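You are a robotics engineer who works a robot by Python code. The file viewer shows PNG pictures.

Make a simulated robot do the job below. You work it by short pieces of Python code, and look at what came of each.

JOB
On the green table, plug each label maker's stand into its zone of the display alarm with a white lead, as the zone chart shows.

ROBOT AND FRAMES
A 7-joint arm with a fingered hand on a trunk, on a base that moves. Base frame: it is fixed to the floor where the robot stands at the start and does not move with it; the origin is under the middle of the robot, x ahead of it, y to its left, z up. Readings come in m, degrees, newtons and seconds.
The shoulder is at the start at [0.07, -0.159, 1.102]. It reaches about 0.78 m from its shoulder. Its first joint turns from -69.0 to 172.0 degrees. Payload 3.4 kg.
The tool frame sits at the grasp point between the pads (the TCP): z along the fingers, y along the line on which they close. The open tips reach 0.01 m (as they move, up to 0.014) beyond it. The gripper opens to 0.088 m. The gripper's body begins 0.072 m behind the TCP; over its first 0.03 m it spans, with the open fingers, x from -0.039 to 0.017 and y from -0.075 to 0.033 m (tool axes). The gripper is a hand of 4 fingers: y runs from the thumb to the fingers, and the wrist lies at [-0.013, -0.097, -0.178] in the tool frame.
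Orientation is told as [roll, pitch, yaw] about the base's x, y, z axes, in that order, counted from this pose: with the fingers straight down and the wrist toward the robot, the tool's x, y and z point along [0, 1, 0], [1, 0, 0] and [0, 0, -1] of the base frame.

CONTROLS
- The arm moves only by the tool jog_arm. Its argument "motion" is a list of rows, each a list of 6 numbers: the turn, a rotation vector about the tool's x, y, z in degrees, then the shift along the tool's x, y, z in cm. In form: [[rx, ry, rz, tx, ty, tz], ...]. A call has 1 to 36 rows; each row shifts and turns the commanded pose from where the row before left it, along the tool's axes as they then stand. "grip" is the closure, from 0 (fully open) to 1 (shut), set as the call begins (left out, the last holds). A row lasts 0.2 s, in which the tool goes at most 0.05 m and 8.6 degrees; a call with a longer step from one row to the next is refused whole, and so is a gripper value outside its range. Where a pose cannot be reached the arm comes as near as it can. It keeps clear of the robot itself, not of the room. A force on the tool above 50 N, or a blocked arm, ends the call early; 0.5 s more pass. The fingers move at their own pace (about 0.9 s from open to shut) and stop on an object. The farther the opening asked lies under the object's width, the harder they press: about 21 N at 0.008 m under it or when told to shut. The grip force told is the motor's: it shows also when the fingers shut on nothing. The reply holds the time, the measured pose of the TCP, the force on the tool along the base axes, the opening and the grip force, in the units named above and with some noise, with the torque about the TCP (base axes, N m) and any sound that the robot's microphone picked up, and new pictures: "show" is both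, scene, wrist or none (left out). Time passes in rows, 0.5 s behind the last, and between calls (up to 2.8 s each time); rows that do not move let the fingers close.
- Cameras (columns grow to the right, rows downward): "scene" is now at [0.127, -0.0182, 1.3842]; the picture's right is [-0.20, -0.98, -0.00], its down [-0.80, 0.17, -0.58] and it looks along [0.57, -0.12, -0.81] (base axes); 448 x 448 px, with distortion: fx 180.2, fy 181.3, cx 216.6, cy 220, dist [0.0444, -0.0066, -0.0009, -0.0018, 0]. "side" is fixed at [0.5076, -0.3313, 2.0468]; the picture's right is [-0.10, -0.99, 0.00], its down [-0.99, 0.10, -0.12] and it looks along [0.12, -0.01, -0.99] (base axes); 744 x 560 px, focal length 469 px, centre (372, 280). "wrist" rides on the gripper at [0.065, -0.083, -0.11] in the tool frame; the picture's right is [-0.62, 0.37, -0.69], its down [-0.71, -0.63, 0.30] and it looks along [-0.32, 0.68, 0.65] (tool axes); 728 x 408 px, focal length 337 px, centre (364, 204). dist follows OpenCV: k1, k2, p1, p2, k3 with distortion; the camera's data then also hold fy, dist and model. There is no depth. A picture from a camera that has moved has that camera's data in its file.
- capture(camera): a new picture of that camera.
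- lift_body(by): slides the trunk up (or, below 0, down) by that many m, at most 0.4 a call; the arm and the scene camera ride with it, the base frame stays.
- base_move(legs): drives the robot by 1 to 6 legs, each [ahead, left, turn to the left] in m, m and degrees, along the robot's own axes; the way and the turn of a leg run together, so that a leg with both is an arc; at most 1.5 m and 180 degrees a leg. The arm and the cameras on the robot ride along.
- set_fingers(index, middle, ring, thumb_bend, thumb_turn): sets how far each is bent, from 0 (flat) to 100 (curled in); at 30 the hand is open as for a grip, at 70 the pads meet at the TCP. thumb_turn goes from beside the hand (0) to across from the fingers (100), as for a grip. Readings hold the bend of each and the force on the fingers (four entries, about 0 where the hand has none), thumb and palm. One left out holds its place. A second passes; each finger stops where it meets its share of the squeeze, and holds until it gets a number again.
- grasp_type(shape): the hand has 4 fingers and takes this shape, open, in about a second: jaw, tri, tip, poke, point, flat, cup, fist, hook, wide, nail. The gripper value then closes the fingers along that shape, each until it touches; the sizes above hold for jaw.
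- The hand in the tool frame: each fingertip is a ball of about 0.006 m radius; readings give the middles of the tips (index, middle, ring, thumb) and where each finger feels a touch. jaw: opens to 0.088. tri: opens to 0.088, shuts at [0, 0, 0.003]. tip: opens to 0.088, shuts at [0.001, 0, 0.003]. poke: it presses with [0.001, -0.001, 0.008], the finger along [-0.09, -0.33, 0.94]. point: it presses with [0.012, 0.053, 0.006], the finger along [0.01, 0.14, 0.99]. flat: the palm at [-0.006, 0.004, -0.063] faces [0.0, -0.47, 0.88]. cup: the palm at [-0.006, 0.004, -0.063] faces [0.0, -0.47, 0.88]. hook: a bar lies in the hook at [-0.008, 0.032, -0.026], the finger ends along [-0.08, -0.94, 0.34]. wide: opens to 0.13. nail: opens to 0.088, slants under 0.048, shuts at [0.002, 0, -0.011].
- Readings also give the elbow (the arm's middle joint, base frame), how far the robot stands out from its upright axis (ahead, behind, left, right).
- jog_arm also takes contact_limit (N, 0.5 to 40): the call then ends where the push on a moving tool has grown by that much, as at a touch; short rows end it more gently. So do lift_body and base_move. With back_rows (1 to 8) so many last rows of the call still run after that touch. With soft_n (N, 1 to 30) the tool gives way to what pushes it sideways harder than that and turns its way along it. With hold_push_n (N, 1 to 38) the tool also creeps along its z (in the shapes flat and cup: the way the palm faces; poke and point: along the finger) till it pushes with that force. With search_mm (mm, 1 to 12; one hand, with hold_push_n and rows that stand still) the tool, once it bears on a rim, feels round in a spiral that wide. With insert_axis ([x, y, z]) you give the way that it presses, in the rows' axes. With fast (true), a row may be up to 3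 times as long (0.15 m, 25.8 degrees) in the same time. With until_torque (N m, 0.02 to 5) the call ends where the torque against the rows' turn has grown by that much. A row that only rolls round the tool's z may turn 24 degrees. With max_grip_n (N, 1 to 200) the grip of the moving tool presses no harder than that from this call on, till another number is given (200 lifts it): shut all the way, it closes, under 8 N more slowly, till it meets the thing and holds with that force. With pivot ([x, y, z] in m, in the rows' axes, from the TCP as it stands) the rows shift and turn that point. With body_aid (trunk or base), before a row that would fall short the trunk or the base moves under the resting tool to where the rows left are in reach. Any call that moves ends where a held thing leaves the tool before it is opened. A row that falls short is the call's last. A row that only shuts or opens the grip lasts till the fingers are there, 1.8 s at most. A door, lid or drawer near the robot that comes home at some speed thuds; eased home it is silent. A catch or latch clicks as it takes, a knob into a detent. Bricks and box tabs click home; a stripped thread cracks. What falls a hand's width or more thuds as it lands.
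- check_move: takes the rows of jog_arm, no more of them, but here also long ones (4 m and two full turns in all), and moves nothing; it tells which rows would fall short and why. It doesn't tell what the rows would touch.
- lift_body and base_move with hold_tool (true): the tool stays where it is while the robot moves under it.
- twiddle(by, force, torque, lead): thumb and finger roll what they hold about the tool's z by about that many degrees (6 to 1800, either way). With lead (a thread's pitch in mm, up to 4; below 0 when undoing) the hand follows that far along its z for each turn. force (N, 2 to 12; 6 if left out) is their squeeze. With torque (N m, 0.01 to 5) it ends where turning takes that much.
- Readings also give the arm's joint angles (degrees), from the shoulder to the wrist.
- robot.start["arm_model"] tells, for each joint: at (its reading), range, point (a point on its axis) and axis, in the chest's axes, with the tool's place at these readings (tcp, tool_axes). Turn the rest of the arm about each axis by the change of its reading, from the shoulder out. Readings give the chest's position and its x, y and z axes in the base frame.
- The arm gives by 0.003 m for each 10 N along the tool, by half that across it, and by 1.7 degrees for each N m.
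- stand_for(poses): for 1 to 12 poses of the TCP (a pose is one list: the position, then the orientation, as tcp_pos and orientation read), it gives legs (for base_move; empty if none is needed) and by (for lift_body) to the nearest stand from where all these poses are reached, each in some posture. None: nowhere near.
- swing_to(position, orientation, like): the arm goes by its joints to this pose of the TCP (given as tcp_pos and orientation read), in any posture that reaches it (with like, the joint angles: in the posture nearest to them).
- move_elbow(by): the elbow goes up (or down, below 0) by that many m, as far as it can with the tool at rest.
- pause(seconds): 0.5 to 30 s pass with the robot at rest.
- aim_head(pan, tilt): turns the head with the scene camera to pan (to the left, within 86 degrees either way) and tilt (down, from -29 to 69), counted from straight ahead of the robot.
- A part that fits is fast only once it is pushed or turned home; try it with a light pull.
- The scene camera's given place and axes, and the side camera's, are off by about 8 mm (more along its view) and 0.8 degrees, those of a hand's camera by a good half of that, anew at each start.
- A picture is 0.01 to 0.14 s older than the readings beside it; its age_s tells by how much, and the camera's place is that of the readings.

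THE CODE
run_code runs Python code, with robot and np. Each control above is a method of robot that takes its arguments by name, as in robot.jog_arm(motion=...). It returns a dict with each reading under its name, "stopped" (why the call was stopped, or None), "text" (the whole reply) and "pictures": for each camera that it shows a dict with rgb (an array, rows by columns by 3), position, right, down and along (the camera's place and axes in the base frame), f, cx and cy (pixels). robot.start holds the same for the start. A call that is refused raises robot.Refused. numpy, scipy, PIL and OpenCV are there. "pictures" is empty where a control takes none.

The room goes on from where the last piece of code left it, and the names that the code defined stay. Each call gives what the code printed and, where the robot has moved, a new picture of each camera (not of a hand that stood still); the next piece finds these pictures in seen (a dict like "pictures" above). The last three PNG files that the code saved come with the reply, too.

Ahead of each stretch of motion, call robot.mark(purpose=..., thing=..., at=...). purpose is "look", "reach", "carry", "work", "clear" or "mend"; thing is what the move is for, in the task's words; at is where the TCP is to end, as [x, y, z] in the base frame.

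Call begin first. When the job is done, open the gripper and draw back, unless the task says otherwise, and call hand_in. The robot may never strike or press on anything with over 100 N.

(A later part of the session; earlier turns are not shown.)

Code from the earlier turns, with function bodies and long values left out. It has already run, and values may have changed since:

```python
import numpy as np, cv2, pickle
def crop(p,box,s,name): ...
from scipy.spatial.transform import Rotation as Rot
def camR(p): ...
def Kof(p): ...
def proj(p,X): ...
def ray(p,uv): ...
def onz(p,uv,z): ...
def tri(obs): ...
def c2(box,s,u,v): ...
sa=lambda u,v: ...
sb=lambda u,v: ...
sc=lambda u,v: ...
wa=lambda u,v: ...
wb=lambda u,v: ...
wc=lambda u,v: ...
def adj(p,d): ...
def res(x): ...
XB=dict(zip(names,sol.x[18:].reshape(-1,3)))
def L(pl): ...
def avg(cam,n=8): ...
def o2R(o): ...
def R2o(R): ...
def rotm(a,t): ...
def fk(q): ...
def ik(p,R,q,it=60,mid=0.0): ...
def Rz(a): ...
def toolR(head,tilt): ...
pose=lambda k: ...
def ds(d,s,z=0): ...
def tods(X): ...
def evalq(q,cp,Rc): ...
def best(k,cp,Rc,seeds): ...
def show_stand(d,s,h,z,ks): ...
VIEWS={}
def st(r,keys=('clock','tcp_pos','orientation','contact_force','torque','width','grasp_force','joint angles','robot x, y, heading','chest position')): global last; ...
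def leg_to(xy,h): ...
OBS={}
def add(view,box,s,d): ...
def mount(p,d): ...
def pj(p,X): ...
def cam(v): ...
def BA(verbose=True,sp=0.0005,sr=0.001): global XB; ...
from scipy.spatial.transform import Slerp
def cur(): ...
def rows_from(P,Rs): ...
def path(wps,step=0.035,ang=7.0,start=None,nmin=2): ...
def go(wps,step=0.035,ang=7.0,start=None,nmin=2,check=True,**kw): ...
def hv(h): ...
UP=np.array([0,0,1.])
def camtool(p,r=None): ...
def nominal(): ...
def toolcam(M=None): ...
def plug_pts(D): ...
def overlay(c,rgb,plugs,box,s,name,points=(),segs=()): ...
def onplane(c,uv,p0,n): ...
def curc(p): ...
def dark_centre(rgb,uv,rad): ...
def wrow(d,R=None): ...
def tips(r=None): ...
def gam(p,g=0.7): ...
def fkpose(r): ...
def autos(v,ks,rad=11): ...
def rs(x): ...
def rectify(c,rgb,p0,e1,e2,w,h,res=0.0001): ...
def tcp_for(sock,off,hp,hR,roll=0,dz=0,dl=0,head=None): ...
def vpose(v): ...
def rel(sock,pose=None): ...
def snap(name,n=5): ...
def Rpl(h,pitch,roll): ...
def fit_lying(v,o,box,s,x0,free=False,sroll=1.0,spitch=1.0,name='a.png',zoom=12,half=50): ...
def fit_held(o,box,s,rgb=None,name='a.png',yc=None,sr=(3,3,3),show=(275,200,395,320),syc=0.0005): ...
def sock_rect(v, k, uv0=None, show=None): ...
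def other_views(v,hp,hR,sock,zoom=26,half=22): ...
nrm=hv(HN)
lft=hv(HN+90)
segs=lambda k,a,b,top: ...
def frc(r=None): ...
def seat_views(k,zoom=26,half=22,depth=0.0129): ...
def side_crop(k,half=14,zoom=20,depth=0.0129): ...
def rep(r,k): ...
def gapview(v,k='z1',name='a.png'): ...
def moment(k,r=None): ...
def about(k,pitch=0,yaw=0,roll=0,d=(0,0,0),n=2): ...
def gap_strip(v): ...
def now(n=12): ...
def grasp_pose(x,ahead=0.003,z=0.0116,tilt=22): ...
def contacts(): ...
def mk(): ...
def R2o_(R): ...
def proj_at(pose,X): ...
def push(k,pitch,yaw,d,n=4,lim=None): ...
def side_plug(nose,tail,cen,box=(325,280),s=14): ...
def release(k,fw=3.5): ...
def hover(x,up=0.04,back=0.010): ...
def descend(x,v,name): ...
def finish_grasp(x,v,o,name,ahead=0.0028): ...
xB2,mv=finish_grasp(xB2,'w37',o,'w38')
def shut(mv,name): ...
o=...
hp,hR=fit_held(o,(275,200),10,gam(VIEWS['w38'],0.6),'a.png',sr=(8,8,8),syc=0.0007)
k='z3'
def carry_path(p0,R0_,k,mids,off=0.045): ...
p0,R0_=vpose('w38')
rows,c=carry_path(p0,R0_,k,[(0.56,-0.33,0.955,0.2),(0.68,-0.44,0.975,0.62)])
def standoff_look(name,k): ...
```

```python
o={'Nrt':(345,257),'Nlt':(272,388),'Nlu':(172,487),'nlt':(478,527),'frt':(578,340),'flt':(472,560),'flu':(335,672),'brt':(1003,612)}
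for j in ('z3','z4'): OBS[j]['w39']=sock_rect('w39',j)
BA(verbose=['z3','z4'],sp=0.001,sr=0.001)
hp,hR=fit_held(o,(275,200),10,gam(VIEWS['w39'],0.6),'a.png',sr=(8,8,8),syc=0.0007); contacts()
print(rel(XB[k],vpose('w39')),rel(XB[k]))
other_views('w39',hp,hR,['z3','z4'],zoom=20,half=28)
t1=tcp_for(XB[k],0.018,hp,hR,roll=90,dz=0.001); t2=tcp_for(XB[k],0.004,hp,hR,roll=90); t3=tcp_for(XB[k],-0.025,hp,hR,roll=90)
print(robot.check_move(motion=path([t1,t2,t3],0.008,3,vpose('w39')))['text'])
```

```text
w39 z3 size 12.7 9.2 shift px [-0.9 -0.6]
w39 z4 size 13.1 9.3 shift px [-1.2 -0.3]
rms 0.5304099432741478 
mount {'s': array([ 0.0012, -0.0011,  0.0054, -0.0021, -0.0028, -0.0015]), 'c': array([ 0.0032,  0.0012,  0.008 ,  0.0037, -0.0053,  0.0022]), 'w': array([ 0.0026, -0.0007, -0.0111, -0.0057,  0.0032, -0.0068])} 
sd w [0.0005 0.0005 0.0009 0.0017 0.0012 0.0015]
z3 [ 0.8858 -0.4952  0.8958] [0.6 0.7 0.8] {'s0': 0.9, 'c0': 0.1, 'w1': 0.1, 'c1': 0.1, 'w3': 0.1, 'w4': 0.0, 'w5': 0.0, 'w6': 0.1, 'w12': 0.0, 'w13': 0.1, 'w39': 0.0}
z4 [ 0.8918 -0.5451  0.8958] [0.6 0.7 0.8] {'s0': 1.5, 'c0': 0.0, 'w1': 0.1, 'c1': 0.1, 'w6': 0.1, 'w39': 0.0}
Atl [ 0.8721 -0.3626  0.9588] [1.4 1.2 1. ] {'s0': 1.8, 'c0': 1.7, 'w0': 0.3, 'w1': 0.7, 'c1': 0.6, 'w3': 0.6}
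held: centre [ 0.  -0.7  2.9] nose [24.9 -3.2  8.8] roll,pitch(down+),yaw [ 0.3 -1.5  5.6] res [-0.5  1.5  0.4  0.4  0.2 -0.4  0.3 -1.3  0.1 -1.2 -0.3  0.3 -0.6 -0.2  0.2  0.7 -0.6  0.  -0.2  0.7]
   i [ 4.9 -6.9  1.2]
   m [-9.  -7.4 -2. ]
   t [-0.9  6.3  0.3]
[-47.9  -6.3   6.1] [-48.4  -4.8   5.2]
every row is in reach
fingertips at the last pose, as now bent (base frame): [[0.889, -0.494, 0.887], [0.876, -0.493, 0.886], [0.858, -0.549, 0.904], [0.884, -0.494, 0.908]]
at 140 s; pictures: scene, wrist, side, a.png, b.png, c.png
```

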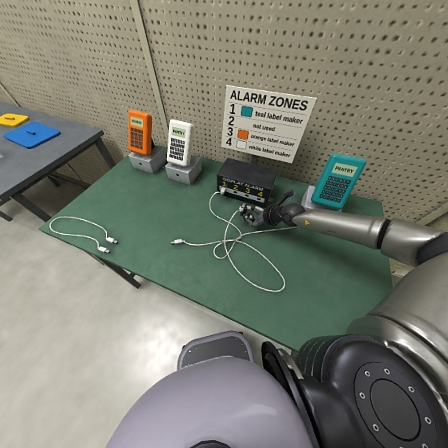

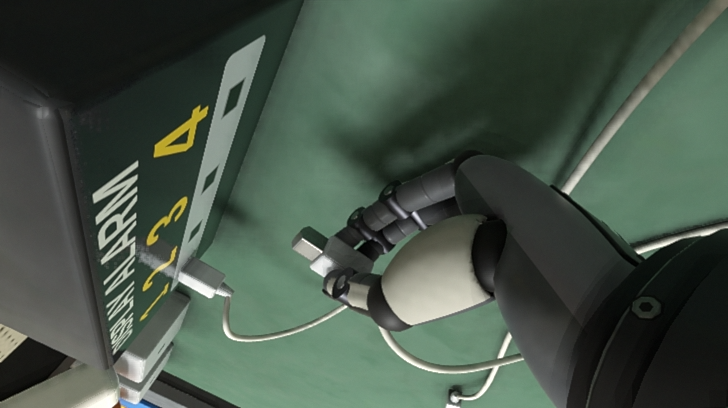

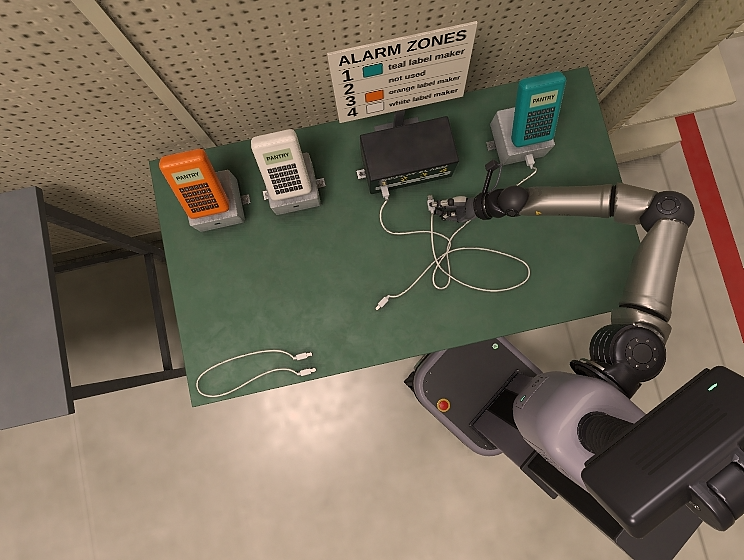

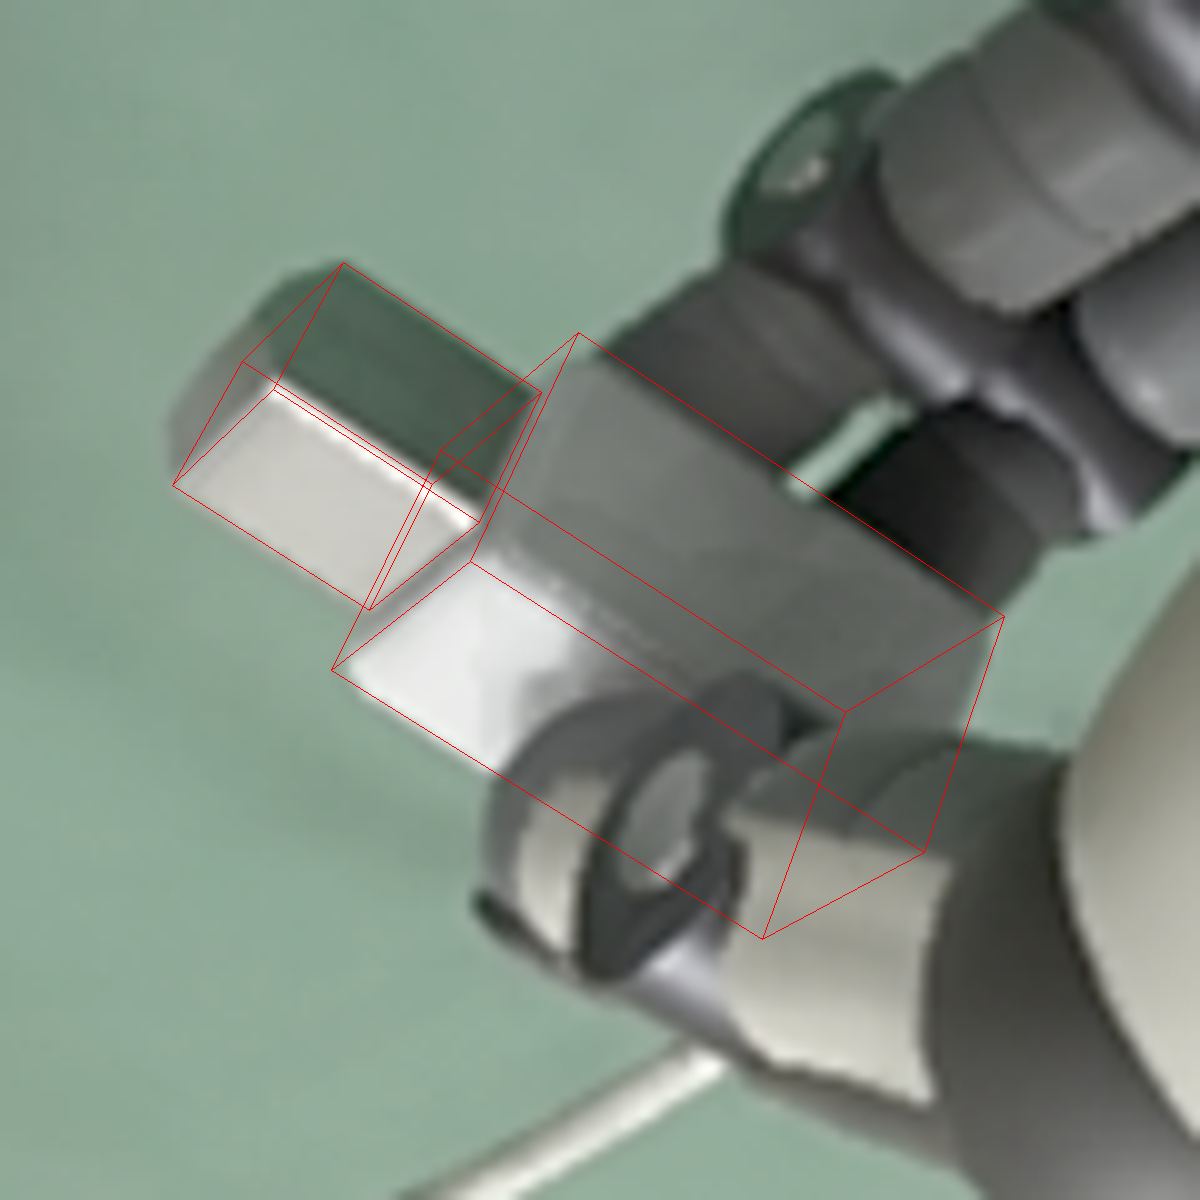

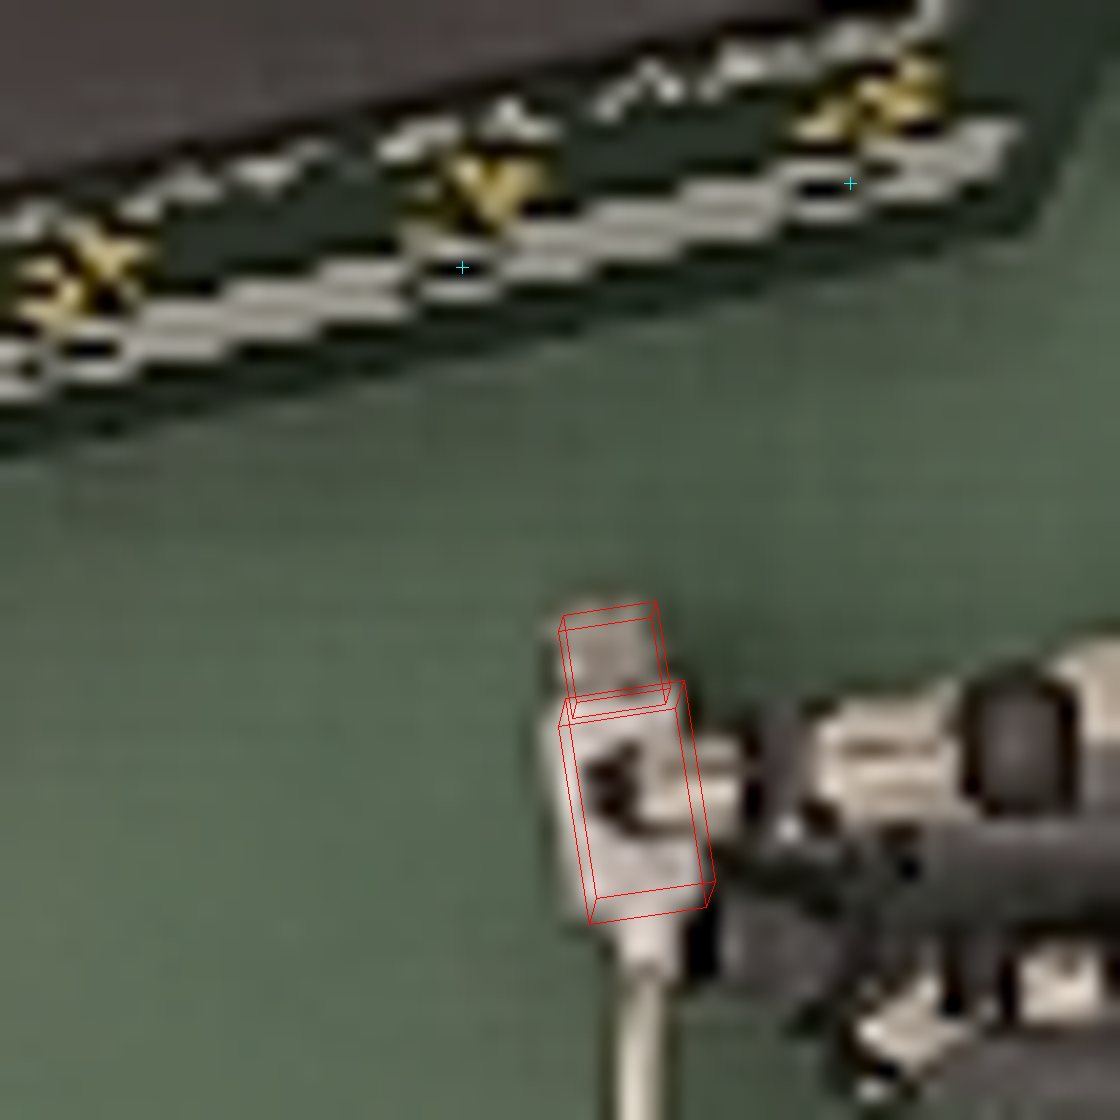

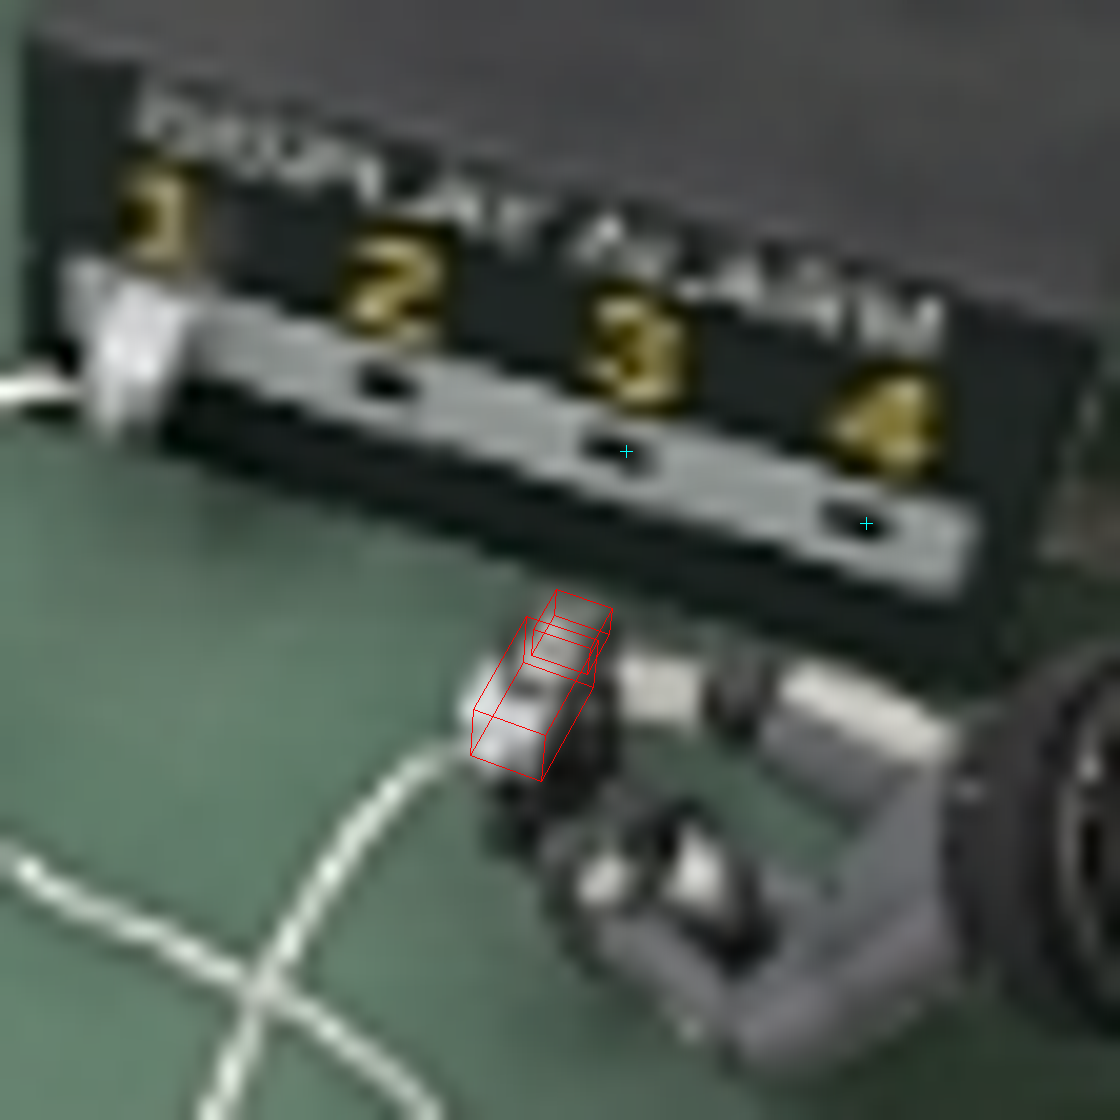

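```python
def both(v):
    (p1,R1),(p2,R2)=vpose(v),cur(); return (p1+p2)/2,Rot.from_matrix([R1,R2]).mean().as_matrix()
def near_look(name,k,r):
    rep(r,k); snap(name); print(rel(XB[k],vpose(name)))
    overlay(toolcam(),gam(VIEWS[name],0.6),[(hp,hR)],(275,200,395,320),10,'a.png')
    other_views(name,hp,hR,[k],zoom=26,half=22)
r=go([t1,t2],step=0.012,ang=2.5,start=both('w39'),show='wrist'); near_look('w40',k,r)
```

```text
stopped: None | clock=141.6 tcp_pos=[0.8554, -0.4999, 0.8972] orientation=[-76.2, 84.4, -172.7] contact_force=[0.3, 0.3, 0.3] torque=[0.01, -0.01, 0.02] width=0.0085 grasp_force=21.3 joint angles=[75.2, 68.7, 79.2, 88.6, 135.6, 24.7, -56.9] robot x, y, heading=[0.2663, -0.7189, 41.6] chest position=[0.2716, -0.7203, 1.1622]
   extra {'touch': [[0.0075, 0.0053, 0.0029], [-0.0086, 0.0067, 0.0029], None, [-0.0021, -0.0071, 0.0024]], "joints allow a turn about the tool's z of": [90.0, -20.0]}
   rows 6 err mm [-0.5  1.7  1.9] deg [0.33 0.05 0.07]
   tips [[0.0072, 0.0083, 0.0021], [-0.0086, 0.0104, 0.0026], [-0.0211, -0.0044, -0.0545], [-0.0024, -0.0108, 0.0029]] ff [9.9, 9.8, 0.1, 0.1, 19.7, 0.1] bend [67.0, 67.0, 100.0, 65.0, 100.0]
[-4.3  1.8  1.9] [-3.   1.4  1.4] F [0.3 0.3 0.3]
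[-3.1  1.5  1.4]
at 142 s; pictures: scene, wrist, side, a.png, b.png, c.png
```

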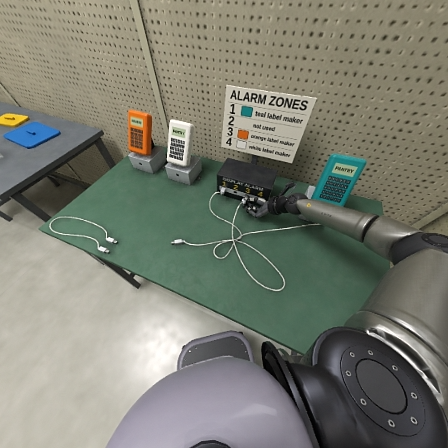

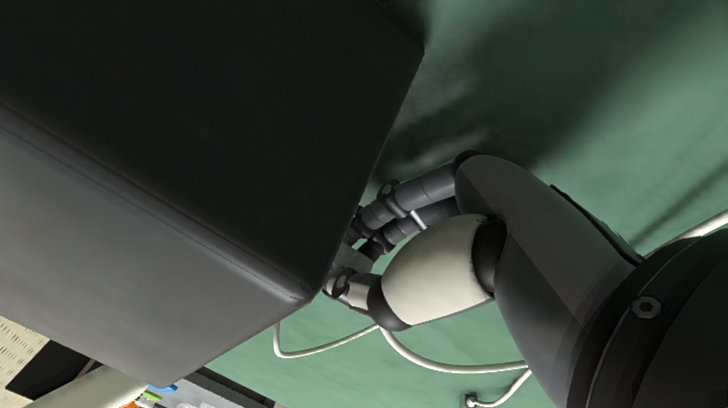

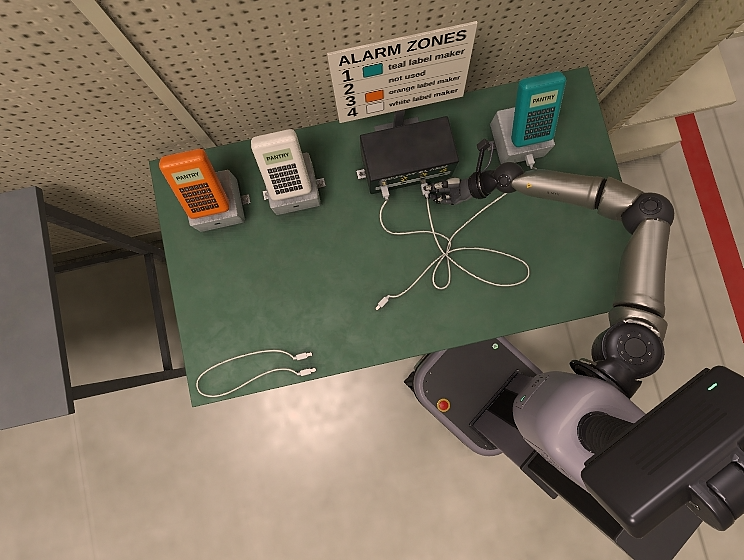

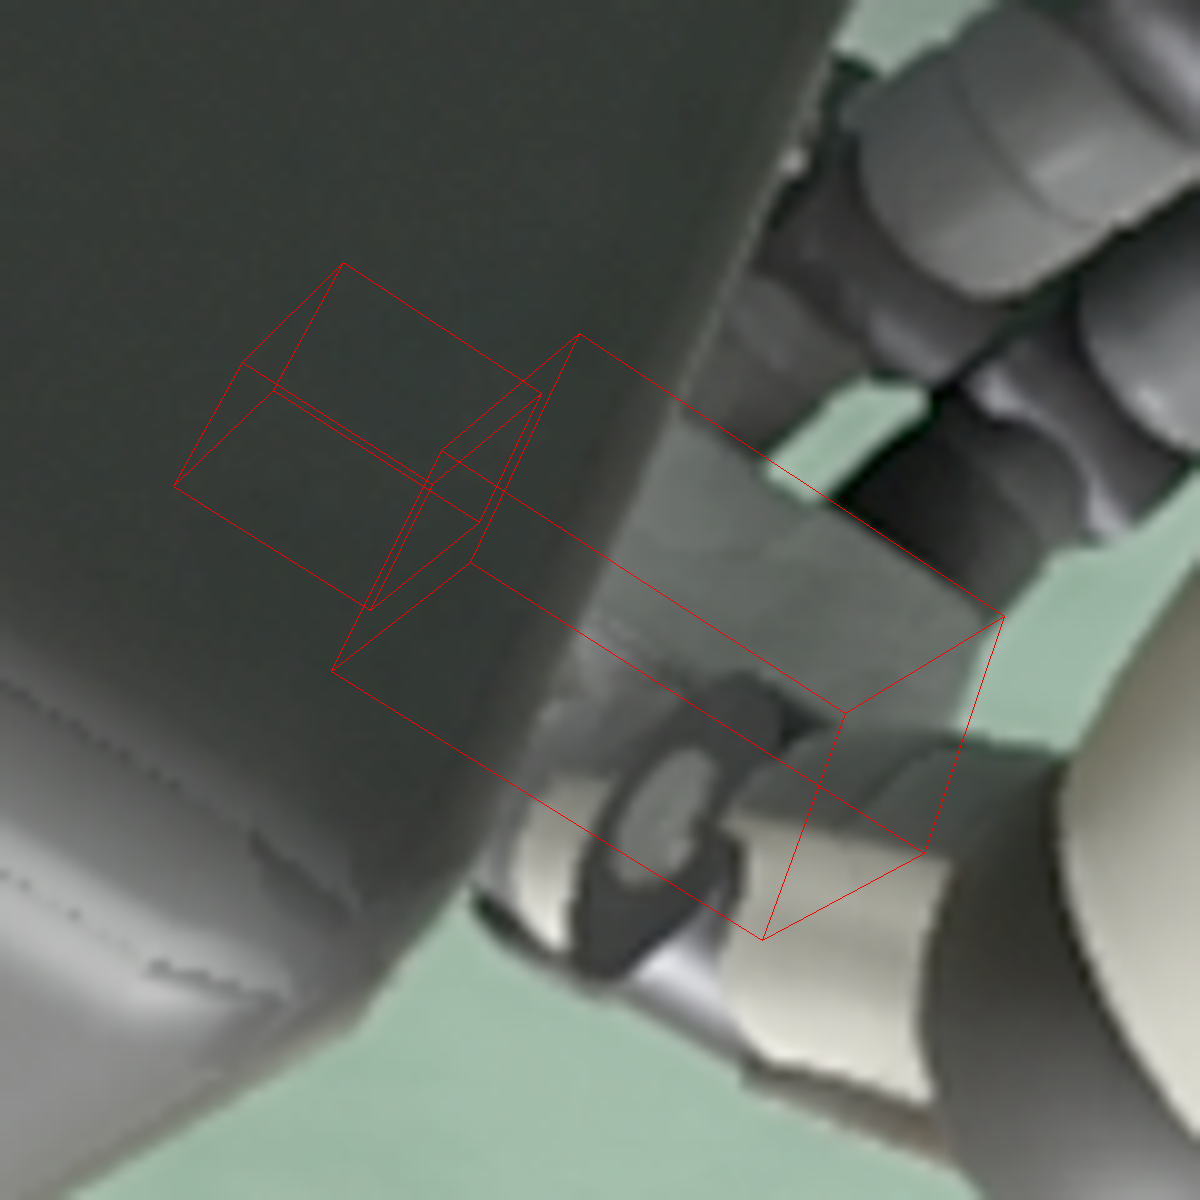

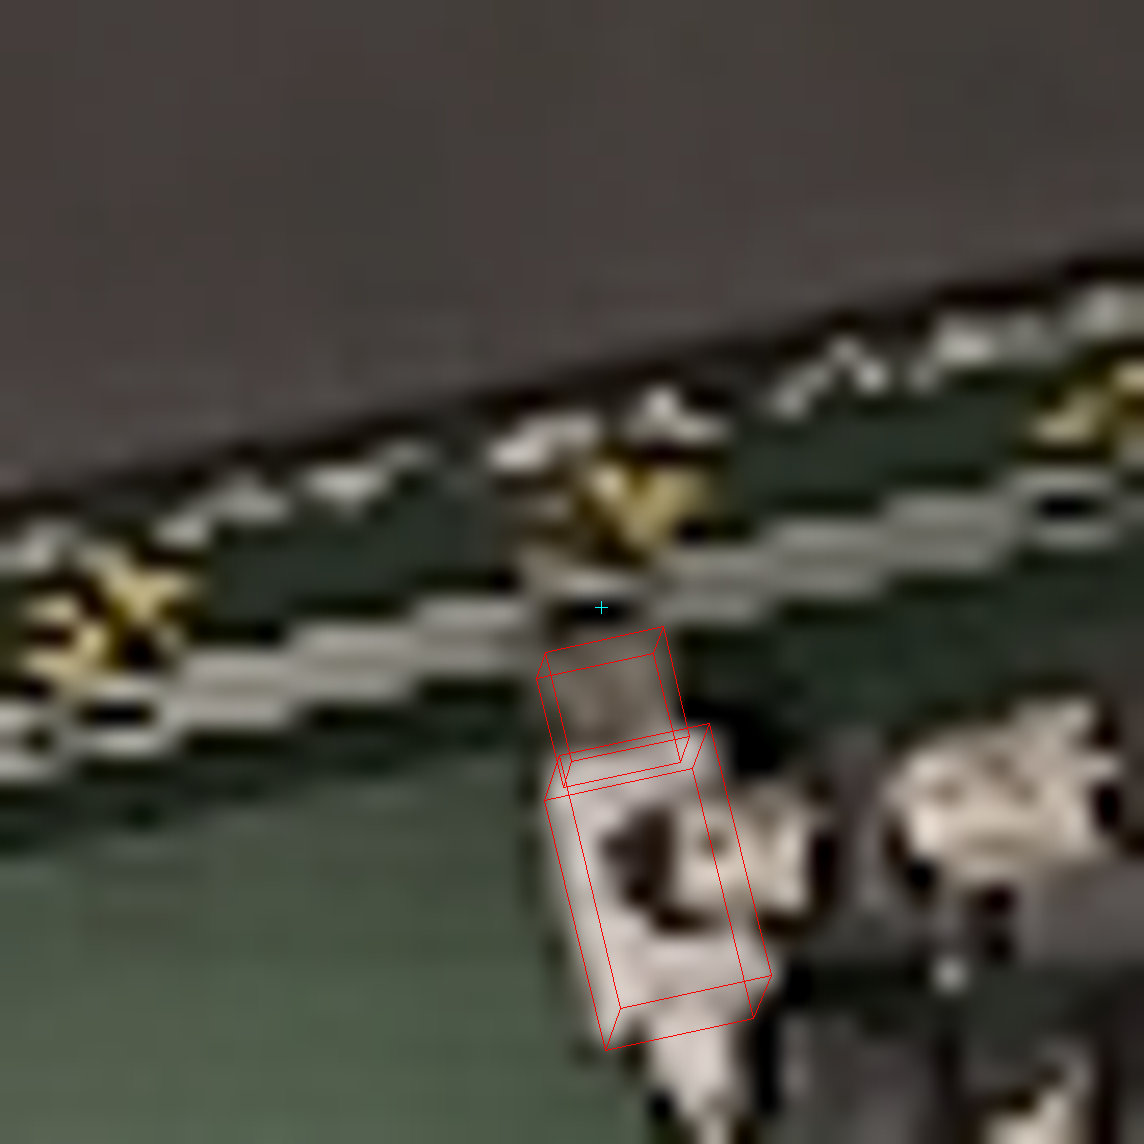

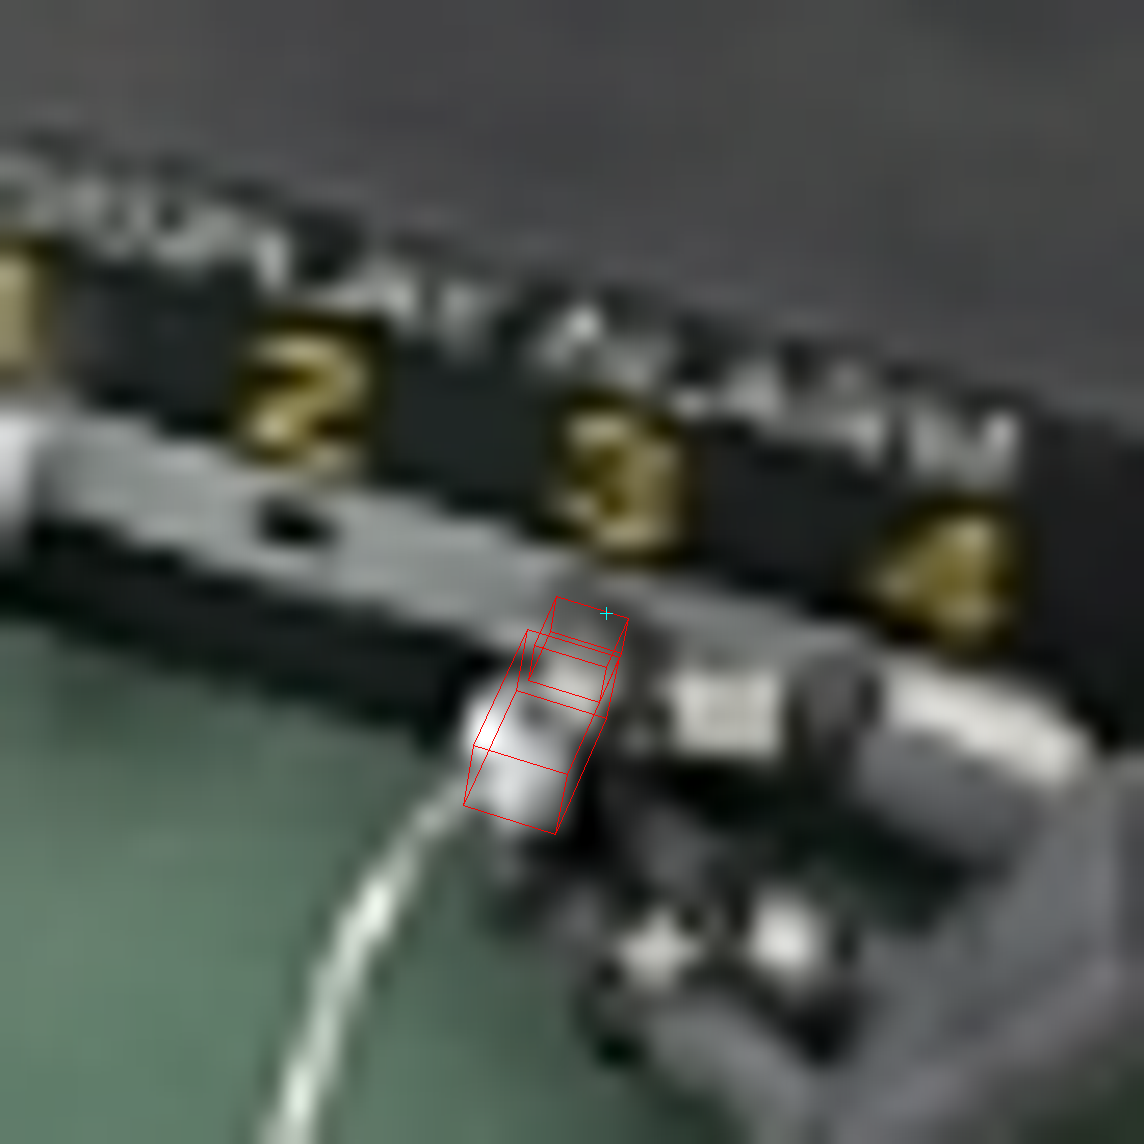

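```python
robot.mark(purpose='work',thing="press the white lead's plug into zone 3",at=tcp_for(XB[k],-0.0129,hp,hR,roll=90)[0].round(4).tolist())
rows=[wrow(1e-3*(0.6*nrm-1.5*lft-1.7*UP))]+[wrow(0.0014*nrm)]*10
r=st(robot.jog_arm(motion=rows,contact_limit=7.0,show='wrist')); print(moment(k)); near_look('w41',k,r)
```

```text
stopped: None | clock=144.1 tcp_pos=[0.8671, -0.5015, 0.8944] orientation=[-75.7, 84.3, -172.0] contact_force=[-6.0, -1.3, -0.1] torque=[-0.04, 0.04, -0.01] width=0.0082 grasp_force=20.8 joint angles=[73.6, 67.2, 81.2, 84.4, 138.3, 27.3, -60.3] robot x, y, heading=[0.2662, -0.7189, 41.6] chest position=[0.271, -0.7207, 1.1606]
   extra {'touch': [[0.0072, 0.0062, 0.0032], [-0.0093, 0.0067, 0.0023], None, [-0.0003, -0.008, 0.0018]], "joints allow a turn about the tool's z of": [70.0, -20.0]}
[-0.035  0.051 -0.021]
   tips [[0.0072, 0.0083, 0.0021], [-0.0086, 0.0104, 0.0026], [-0.0211, -0.0044, -0.0545], [-0.0024, -0.0108, 0.0029]] ff [10.1, 9.7, 0.1, 0.1, 19.1, 0.0] bend [67.0, 67.0, 100.0, 65.0, 100.0]
[ 7.2 -1.1 -0.9] [ 7.8 -0.6  0.3] F [-6.1 -0.6 -0.1]
[ 7.8 -0.6  0.2]
at 144 s; pictures: scene, wrist, side, a.png, b.png, c.png
```

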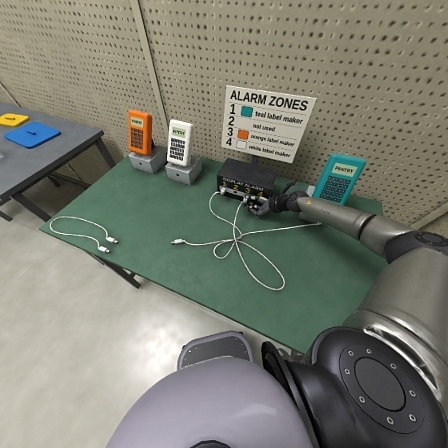

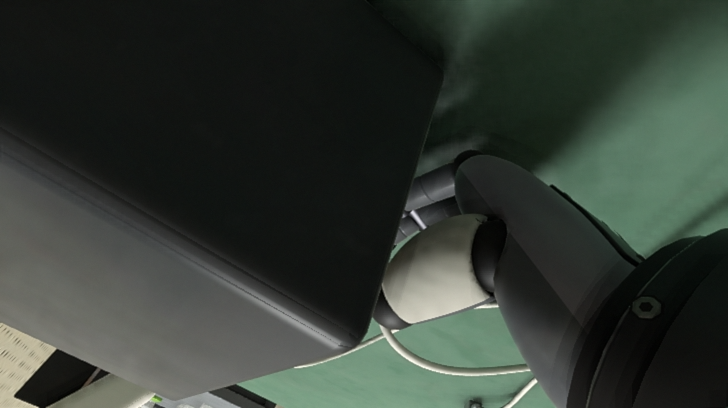

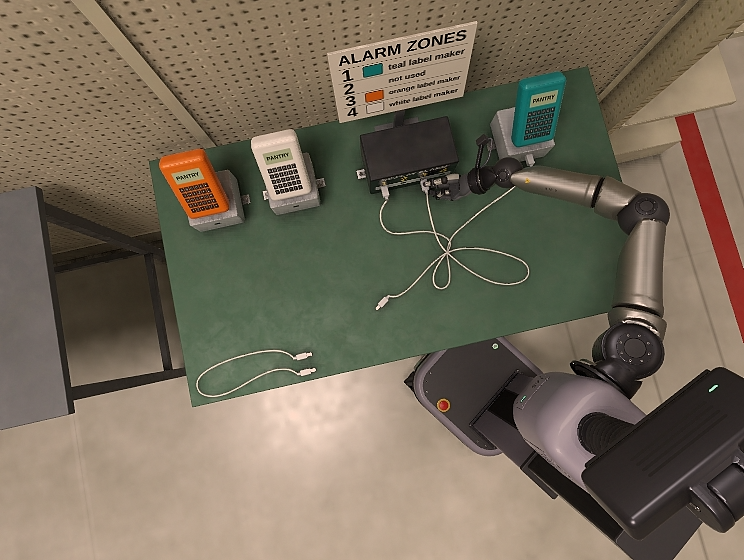

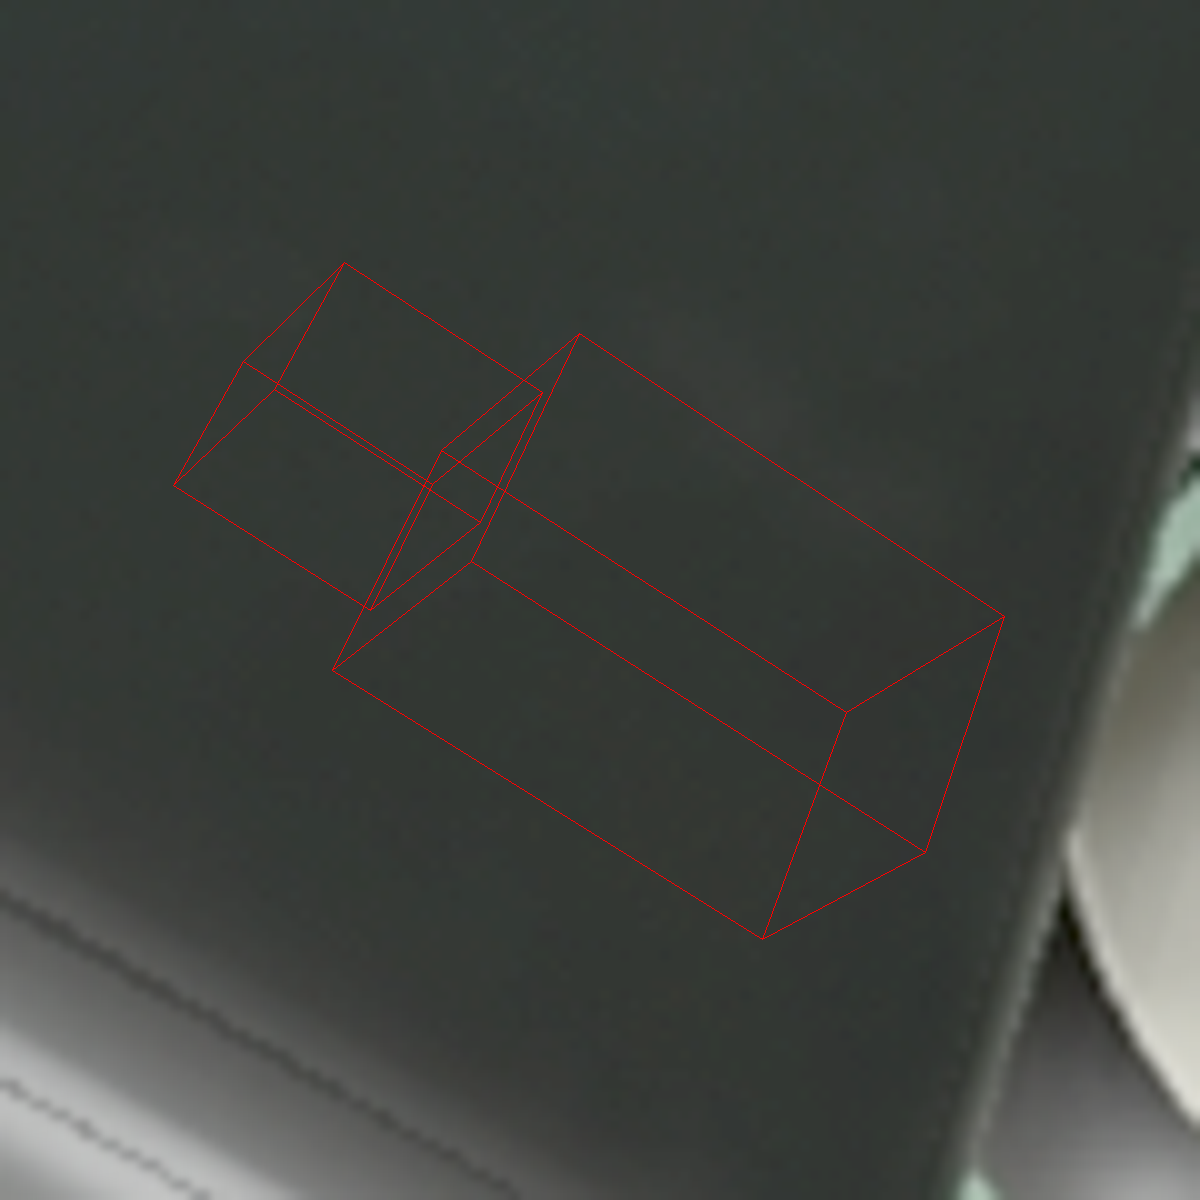

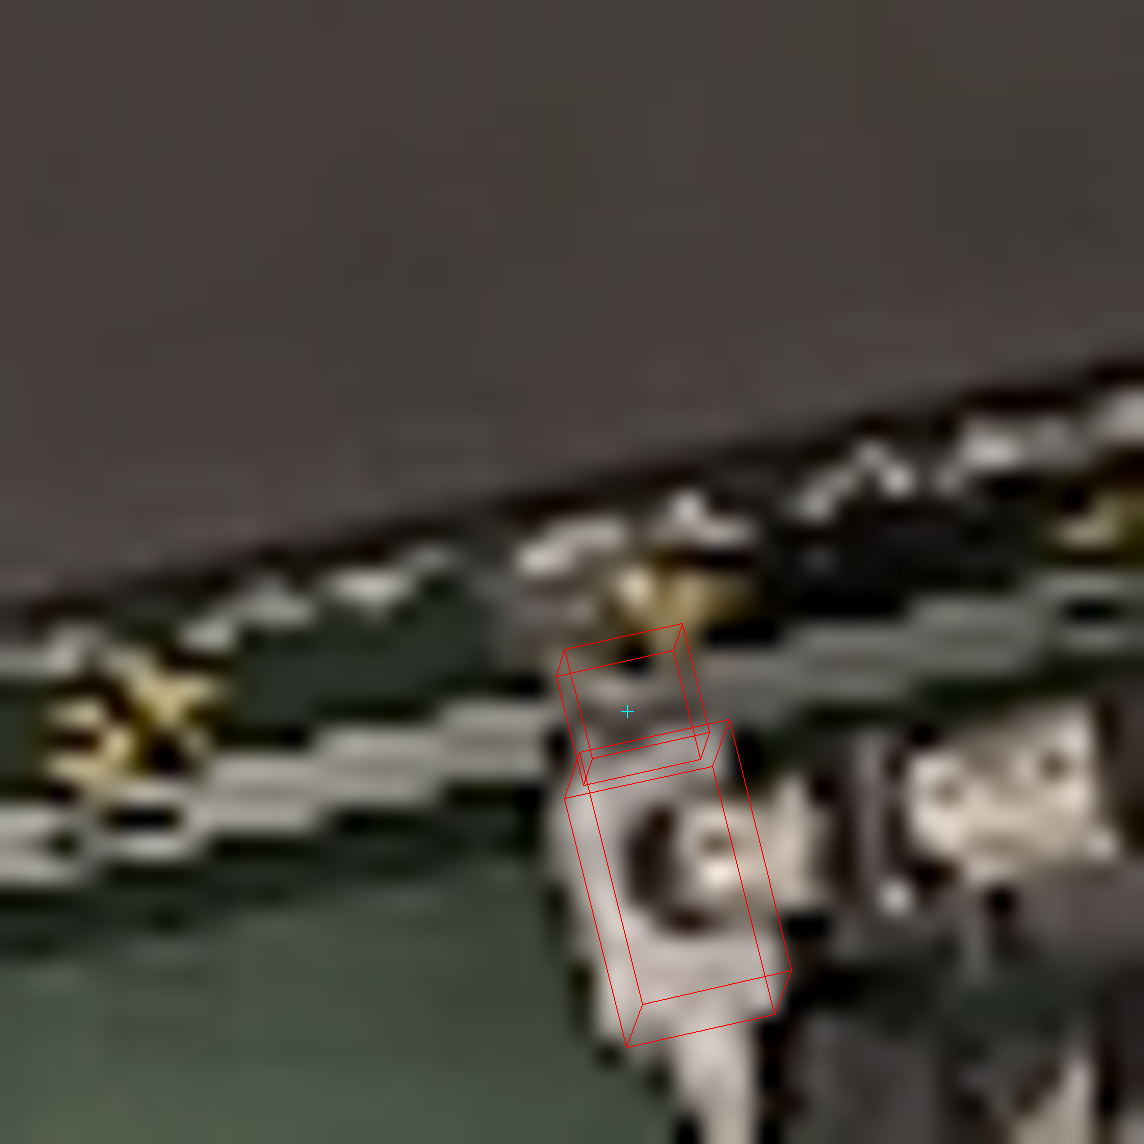

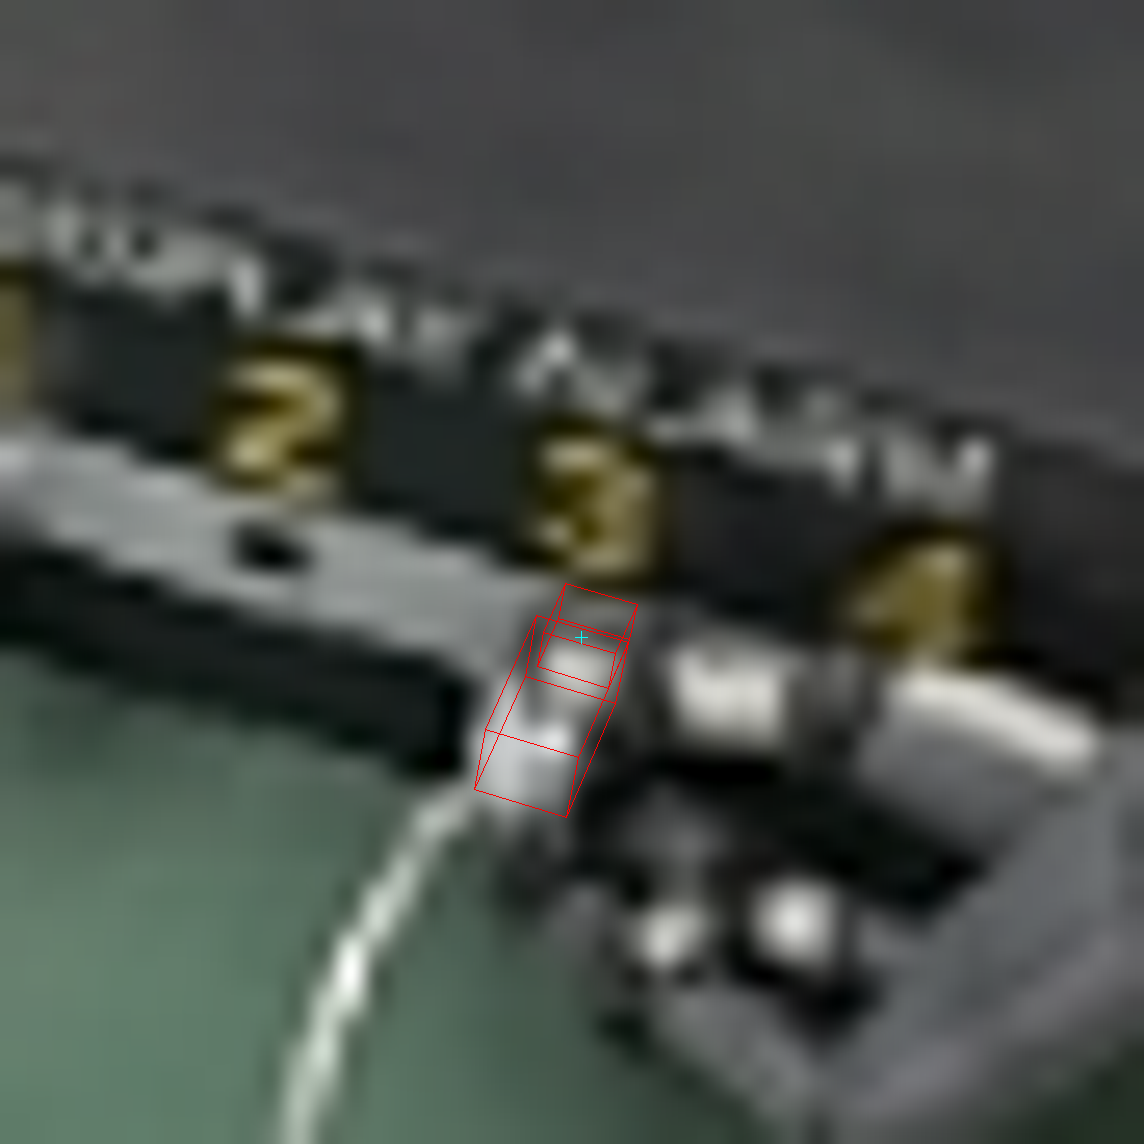

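```python
r=push(k,3.0,-0.2,(11.5,0,0.6),n=8)
```

```text
stopped: None | clock=146.4 tcp_pos=[0.8756, -0.499, 0.8943] orientation=[-74.4, 81.2, -170.2] contact_force=[-14.3, -1.4, -4.5] torque=[-0.05, -0.02, 0.03] width=0.0084 grasp_force=21.5 joint angles=[73.7, 65.1, 82.2, 79.7, 140.5, 32.3, -60.4] robot x, y, heading=[0.2662, -0.7189, 41.6] chest position=[0.2705, -0.7203, 1.1619]
   extra {'mean force': [-15.33, -2.25, -3.59], 'touch': [[0.0064, 0.0057, 0.0029], [-0.0096, 0.0078, 0.0027], None, [-0.0022, -0.0071, 0.0024]], "joints allow a turn about the tool's z of": [60.0, -30.0], 'heard': 'snap'}
   tips [[0.0062, 0.0088, 0.0031], [-0.0083, 0.0106, 0.0034], [-0.0211, -0.0044, -0.0545], [-0.0033, -0.0112, 0.0026]] ff [13.3, 11.0, 0.0, 0.1, 20.1, 0.1] bend [68.0, 67.0, 100.0, 65.0, 100.0]
[15.9  0.6 -2.5] [15.2  0.4 -1.1] F [-15.5  -0.4  -3.6]
   M [-0.043 -0.042 -0.004] heard snap
at 146 s; pictures: scene, wrist, side
```

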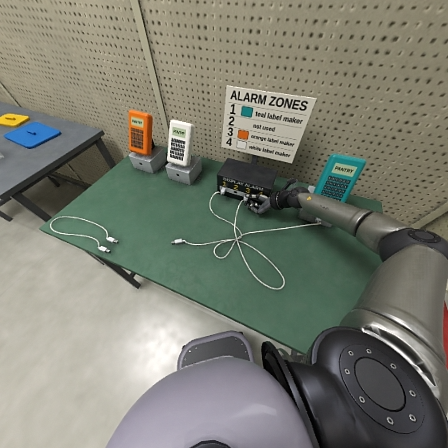

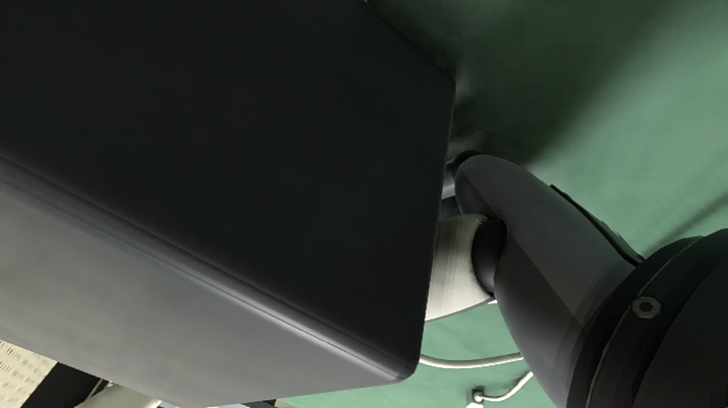

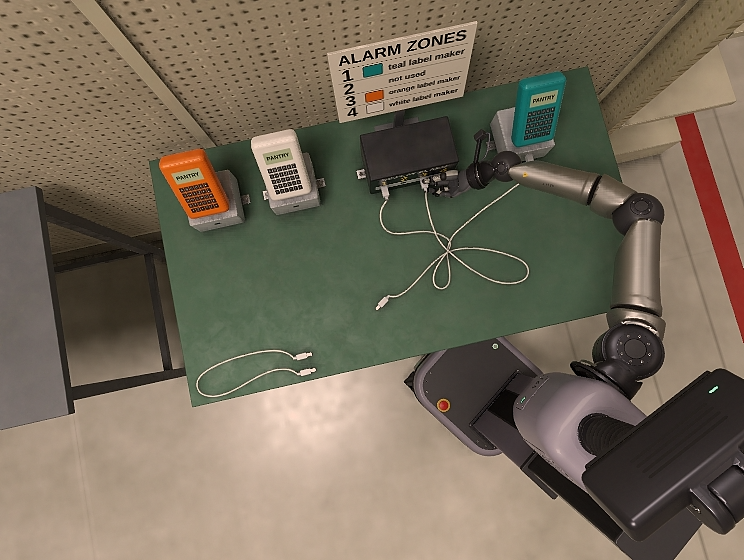

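```python
r=push(k,-3.0,0,(-12.5,0,-0.9),n=6)
```

```text
stopped: None | clock=148.1 tcp_pos=[0.8711, -0.4998, 0.8939] orientation=[-77.4, 84.1, -174.1] contact_force=[2.1, 0.6, 0.4] torque=[0.0, -0.11, 0.01] width=0.0082 grasp_force=20.5 joint angles=[73.5, 66.8, 81.5, 83.6, 138.6, 27.4, -60.3] robot x, y, heading=[0.2664, -0.7189, 41.6] chest position=[0.2732, -0.7207, 1.161]
   extra {'mean force': [0.65, 1.22, 0.92], 'touch': [[0.0062, 0.0051, 0.0031], [-0.0091, 0.0056, 0.002], None, [0.0, -0.0072, 0.0019]], "joints allow a turn about the tool's z of": [70.0, -20.0]}
   tips [[0.0062, 0.0088, 0.0031], [-0.0089, 0.0103, 0.0022], [-0.0211, -0.0044, -0.0545], [-0.0011, -0.0114, 0.0021]] ff [11.1, 8.8, 0.0, 0.0, 20.7, 0.0] bend [68.0, 68.0, 100.0, 65.0, 100.0]
[11.4 -0.1 -1.5] [13.5 -0.8 -0.2] F [0.8 1.1 0.9]
   M [-0.014 -0.093 -0.009] heard None
at 148 s; pictures: scene, wrist, side
```

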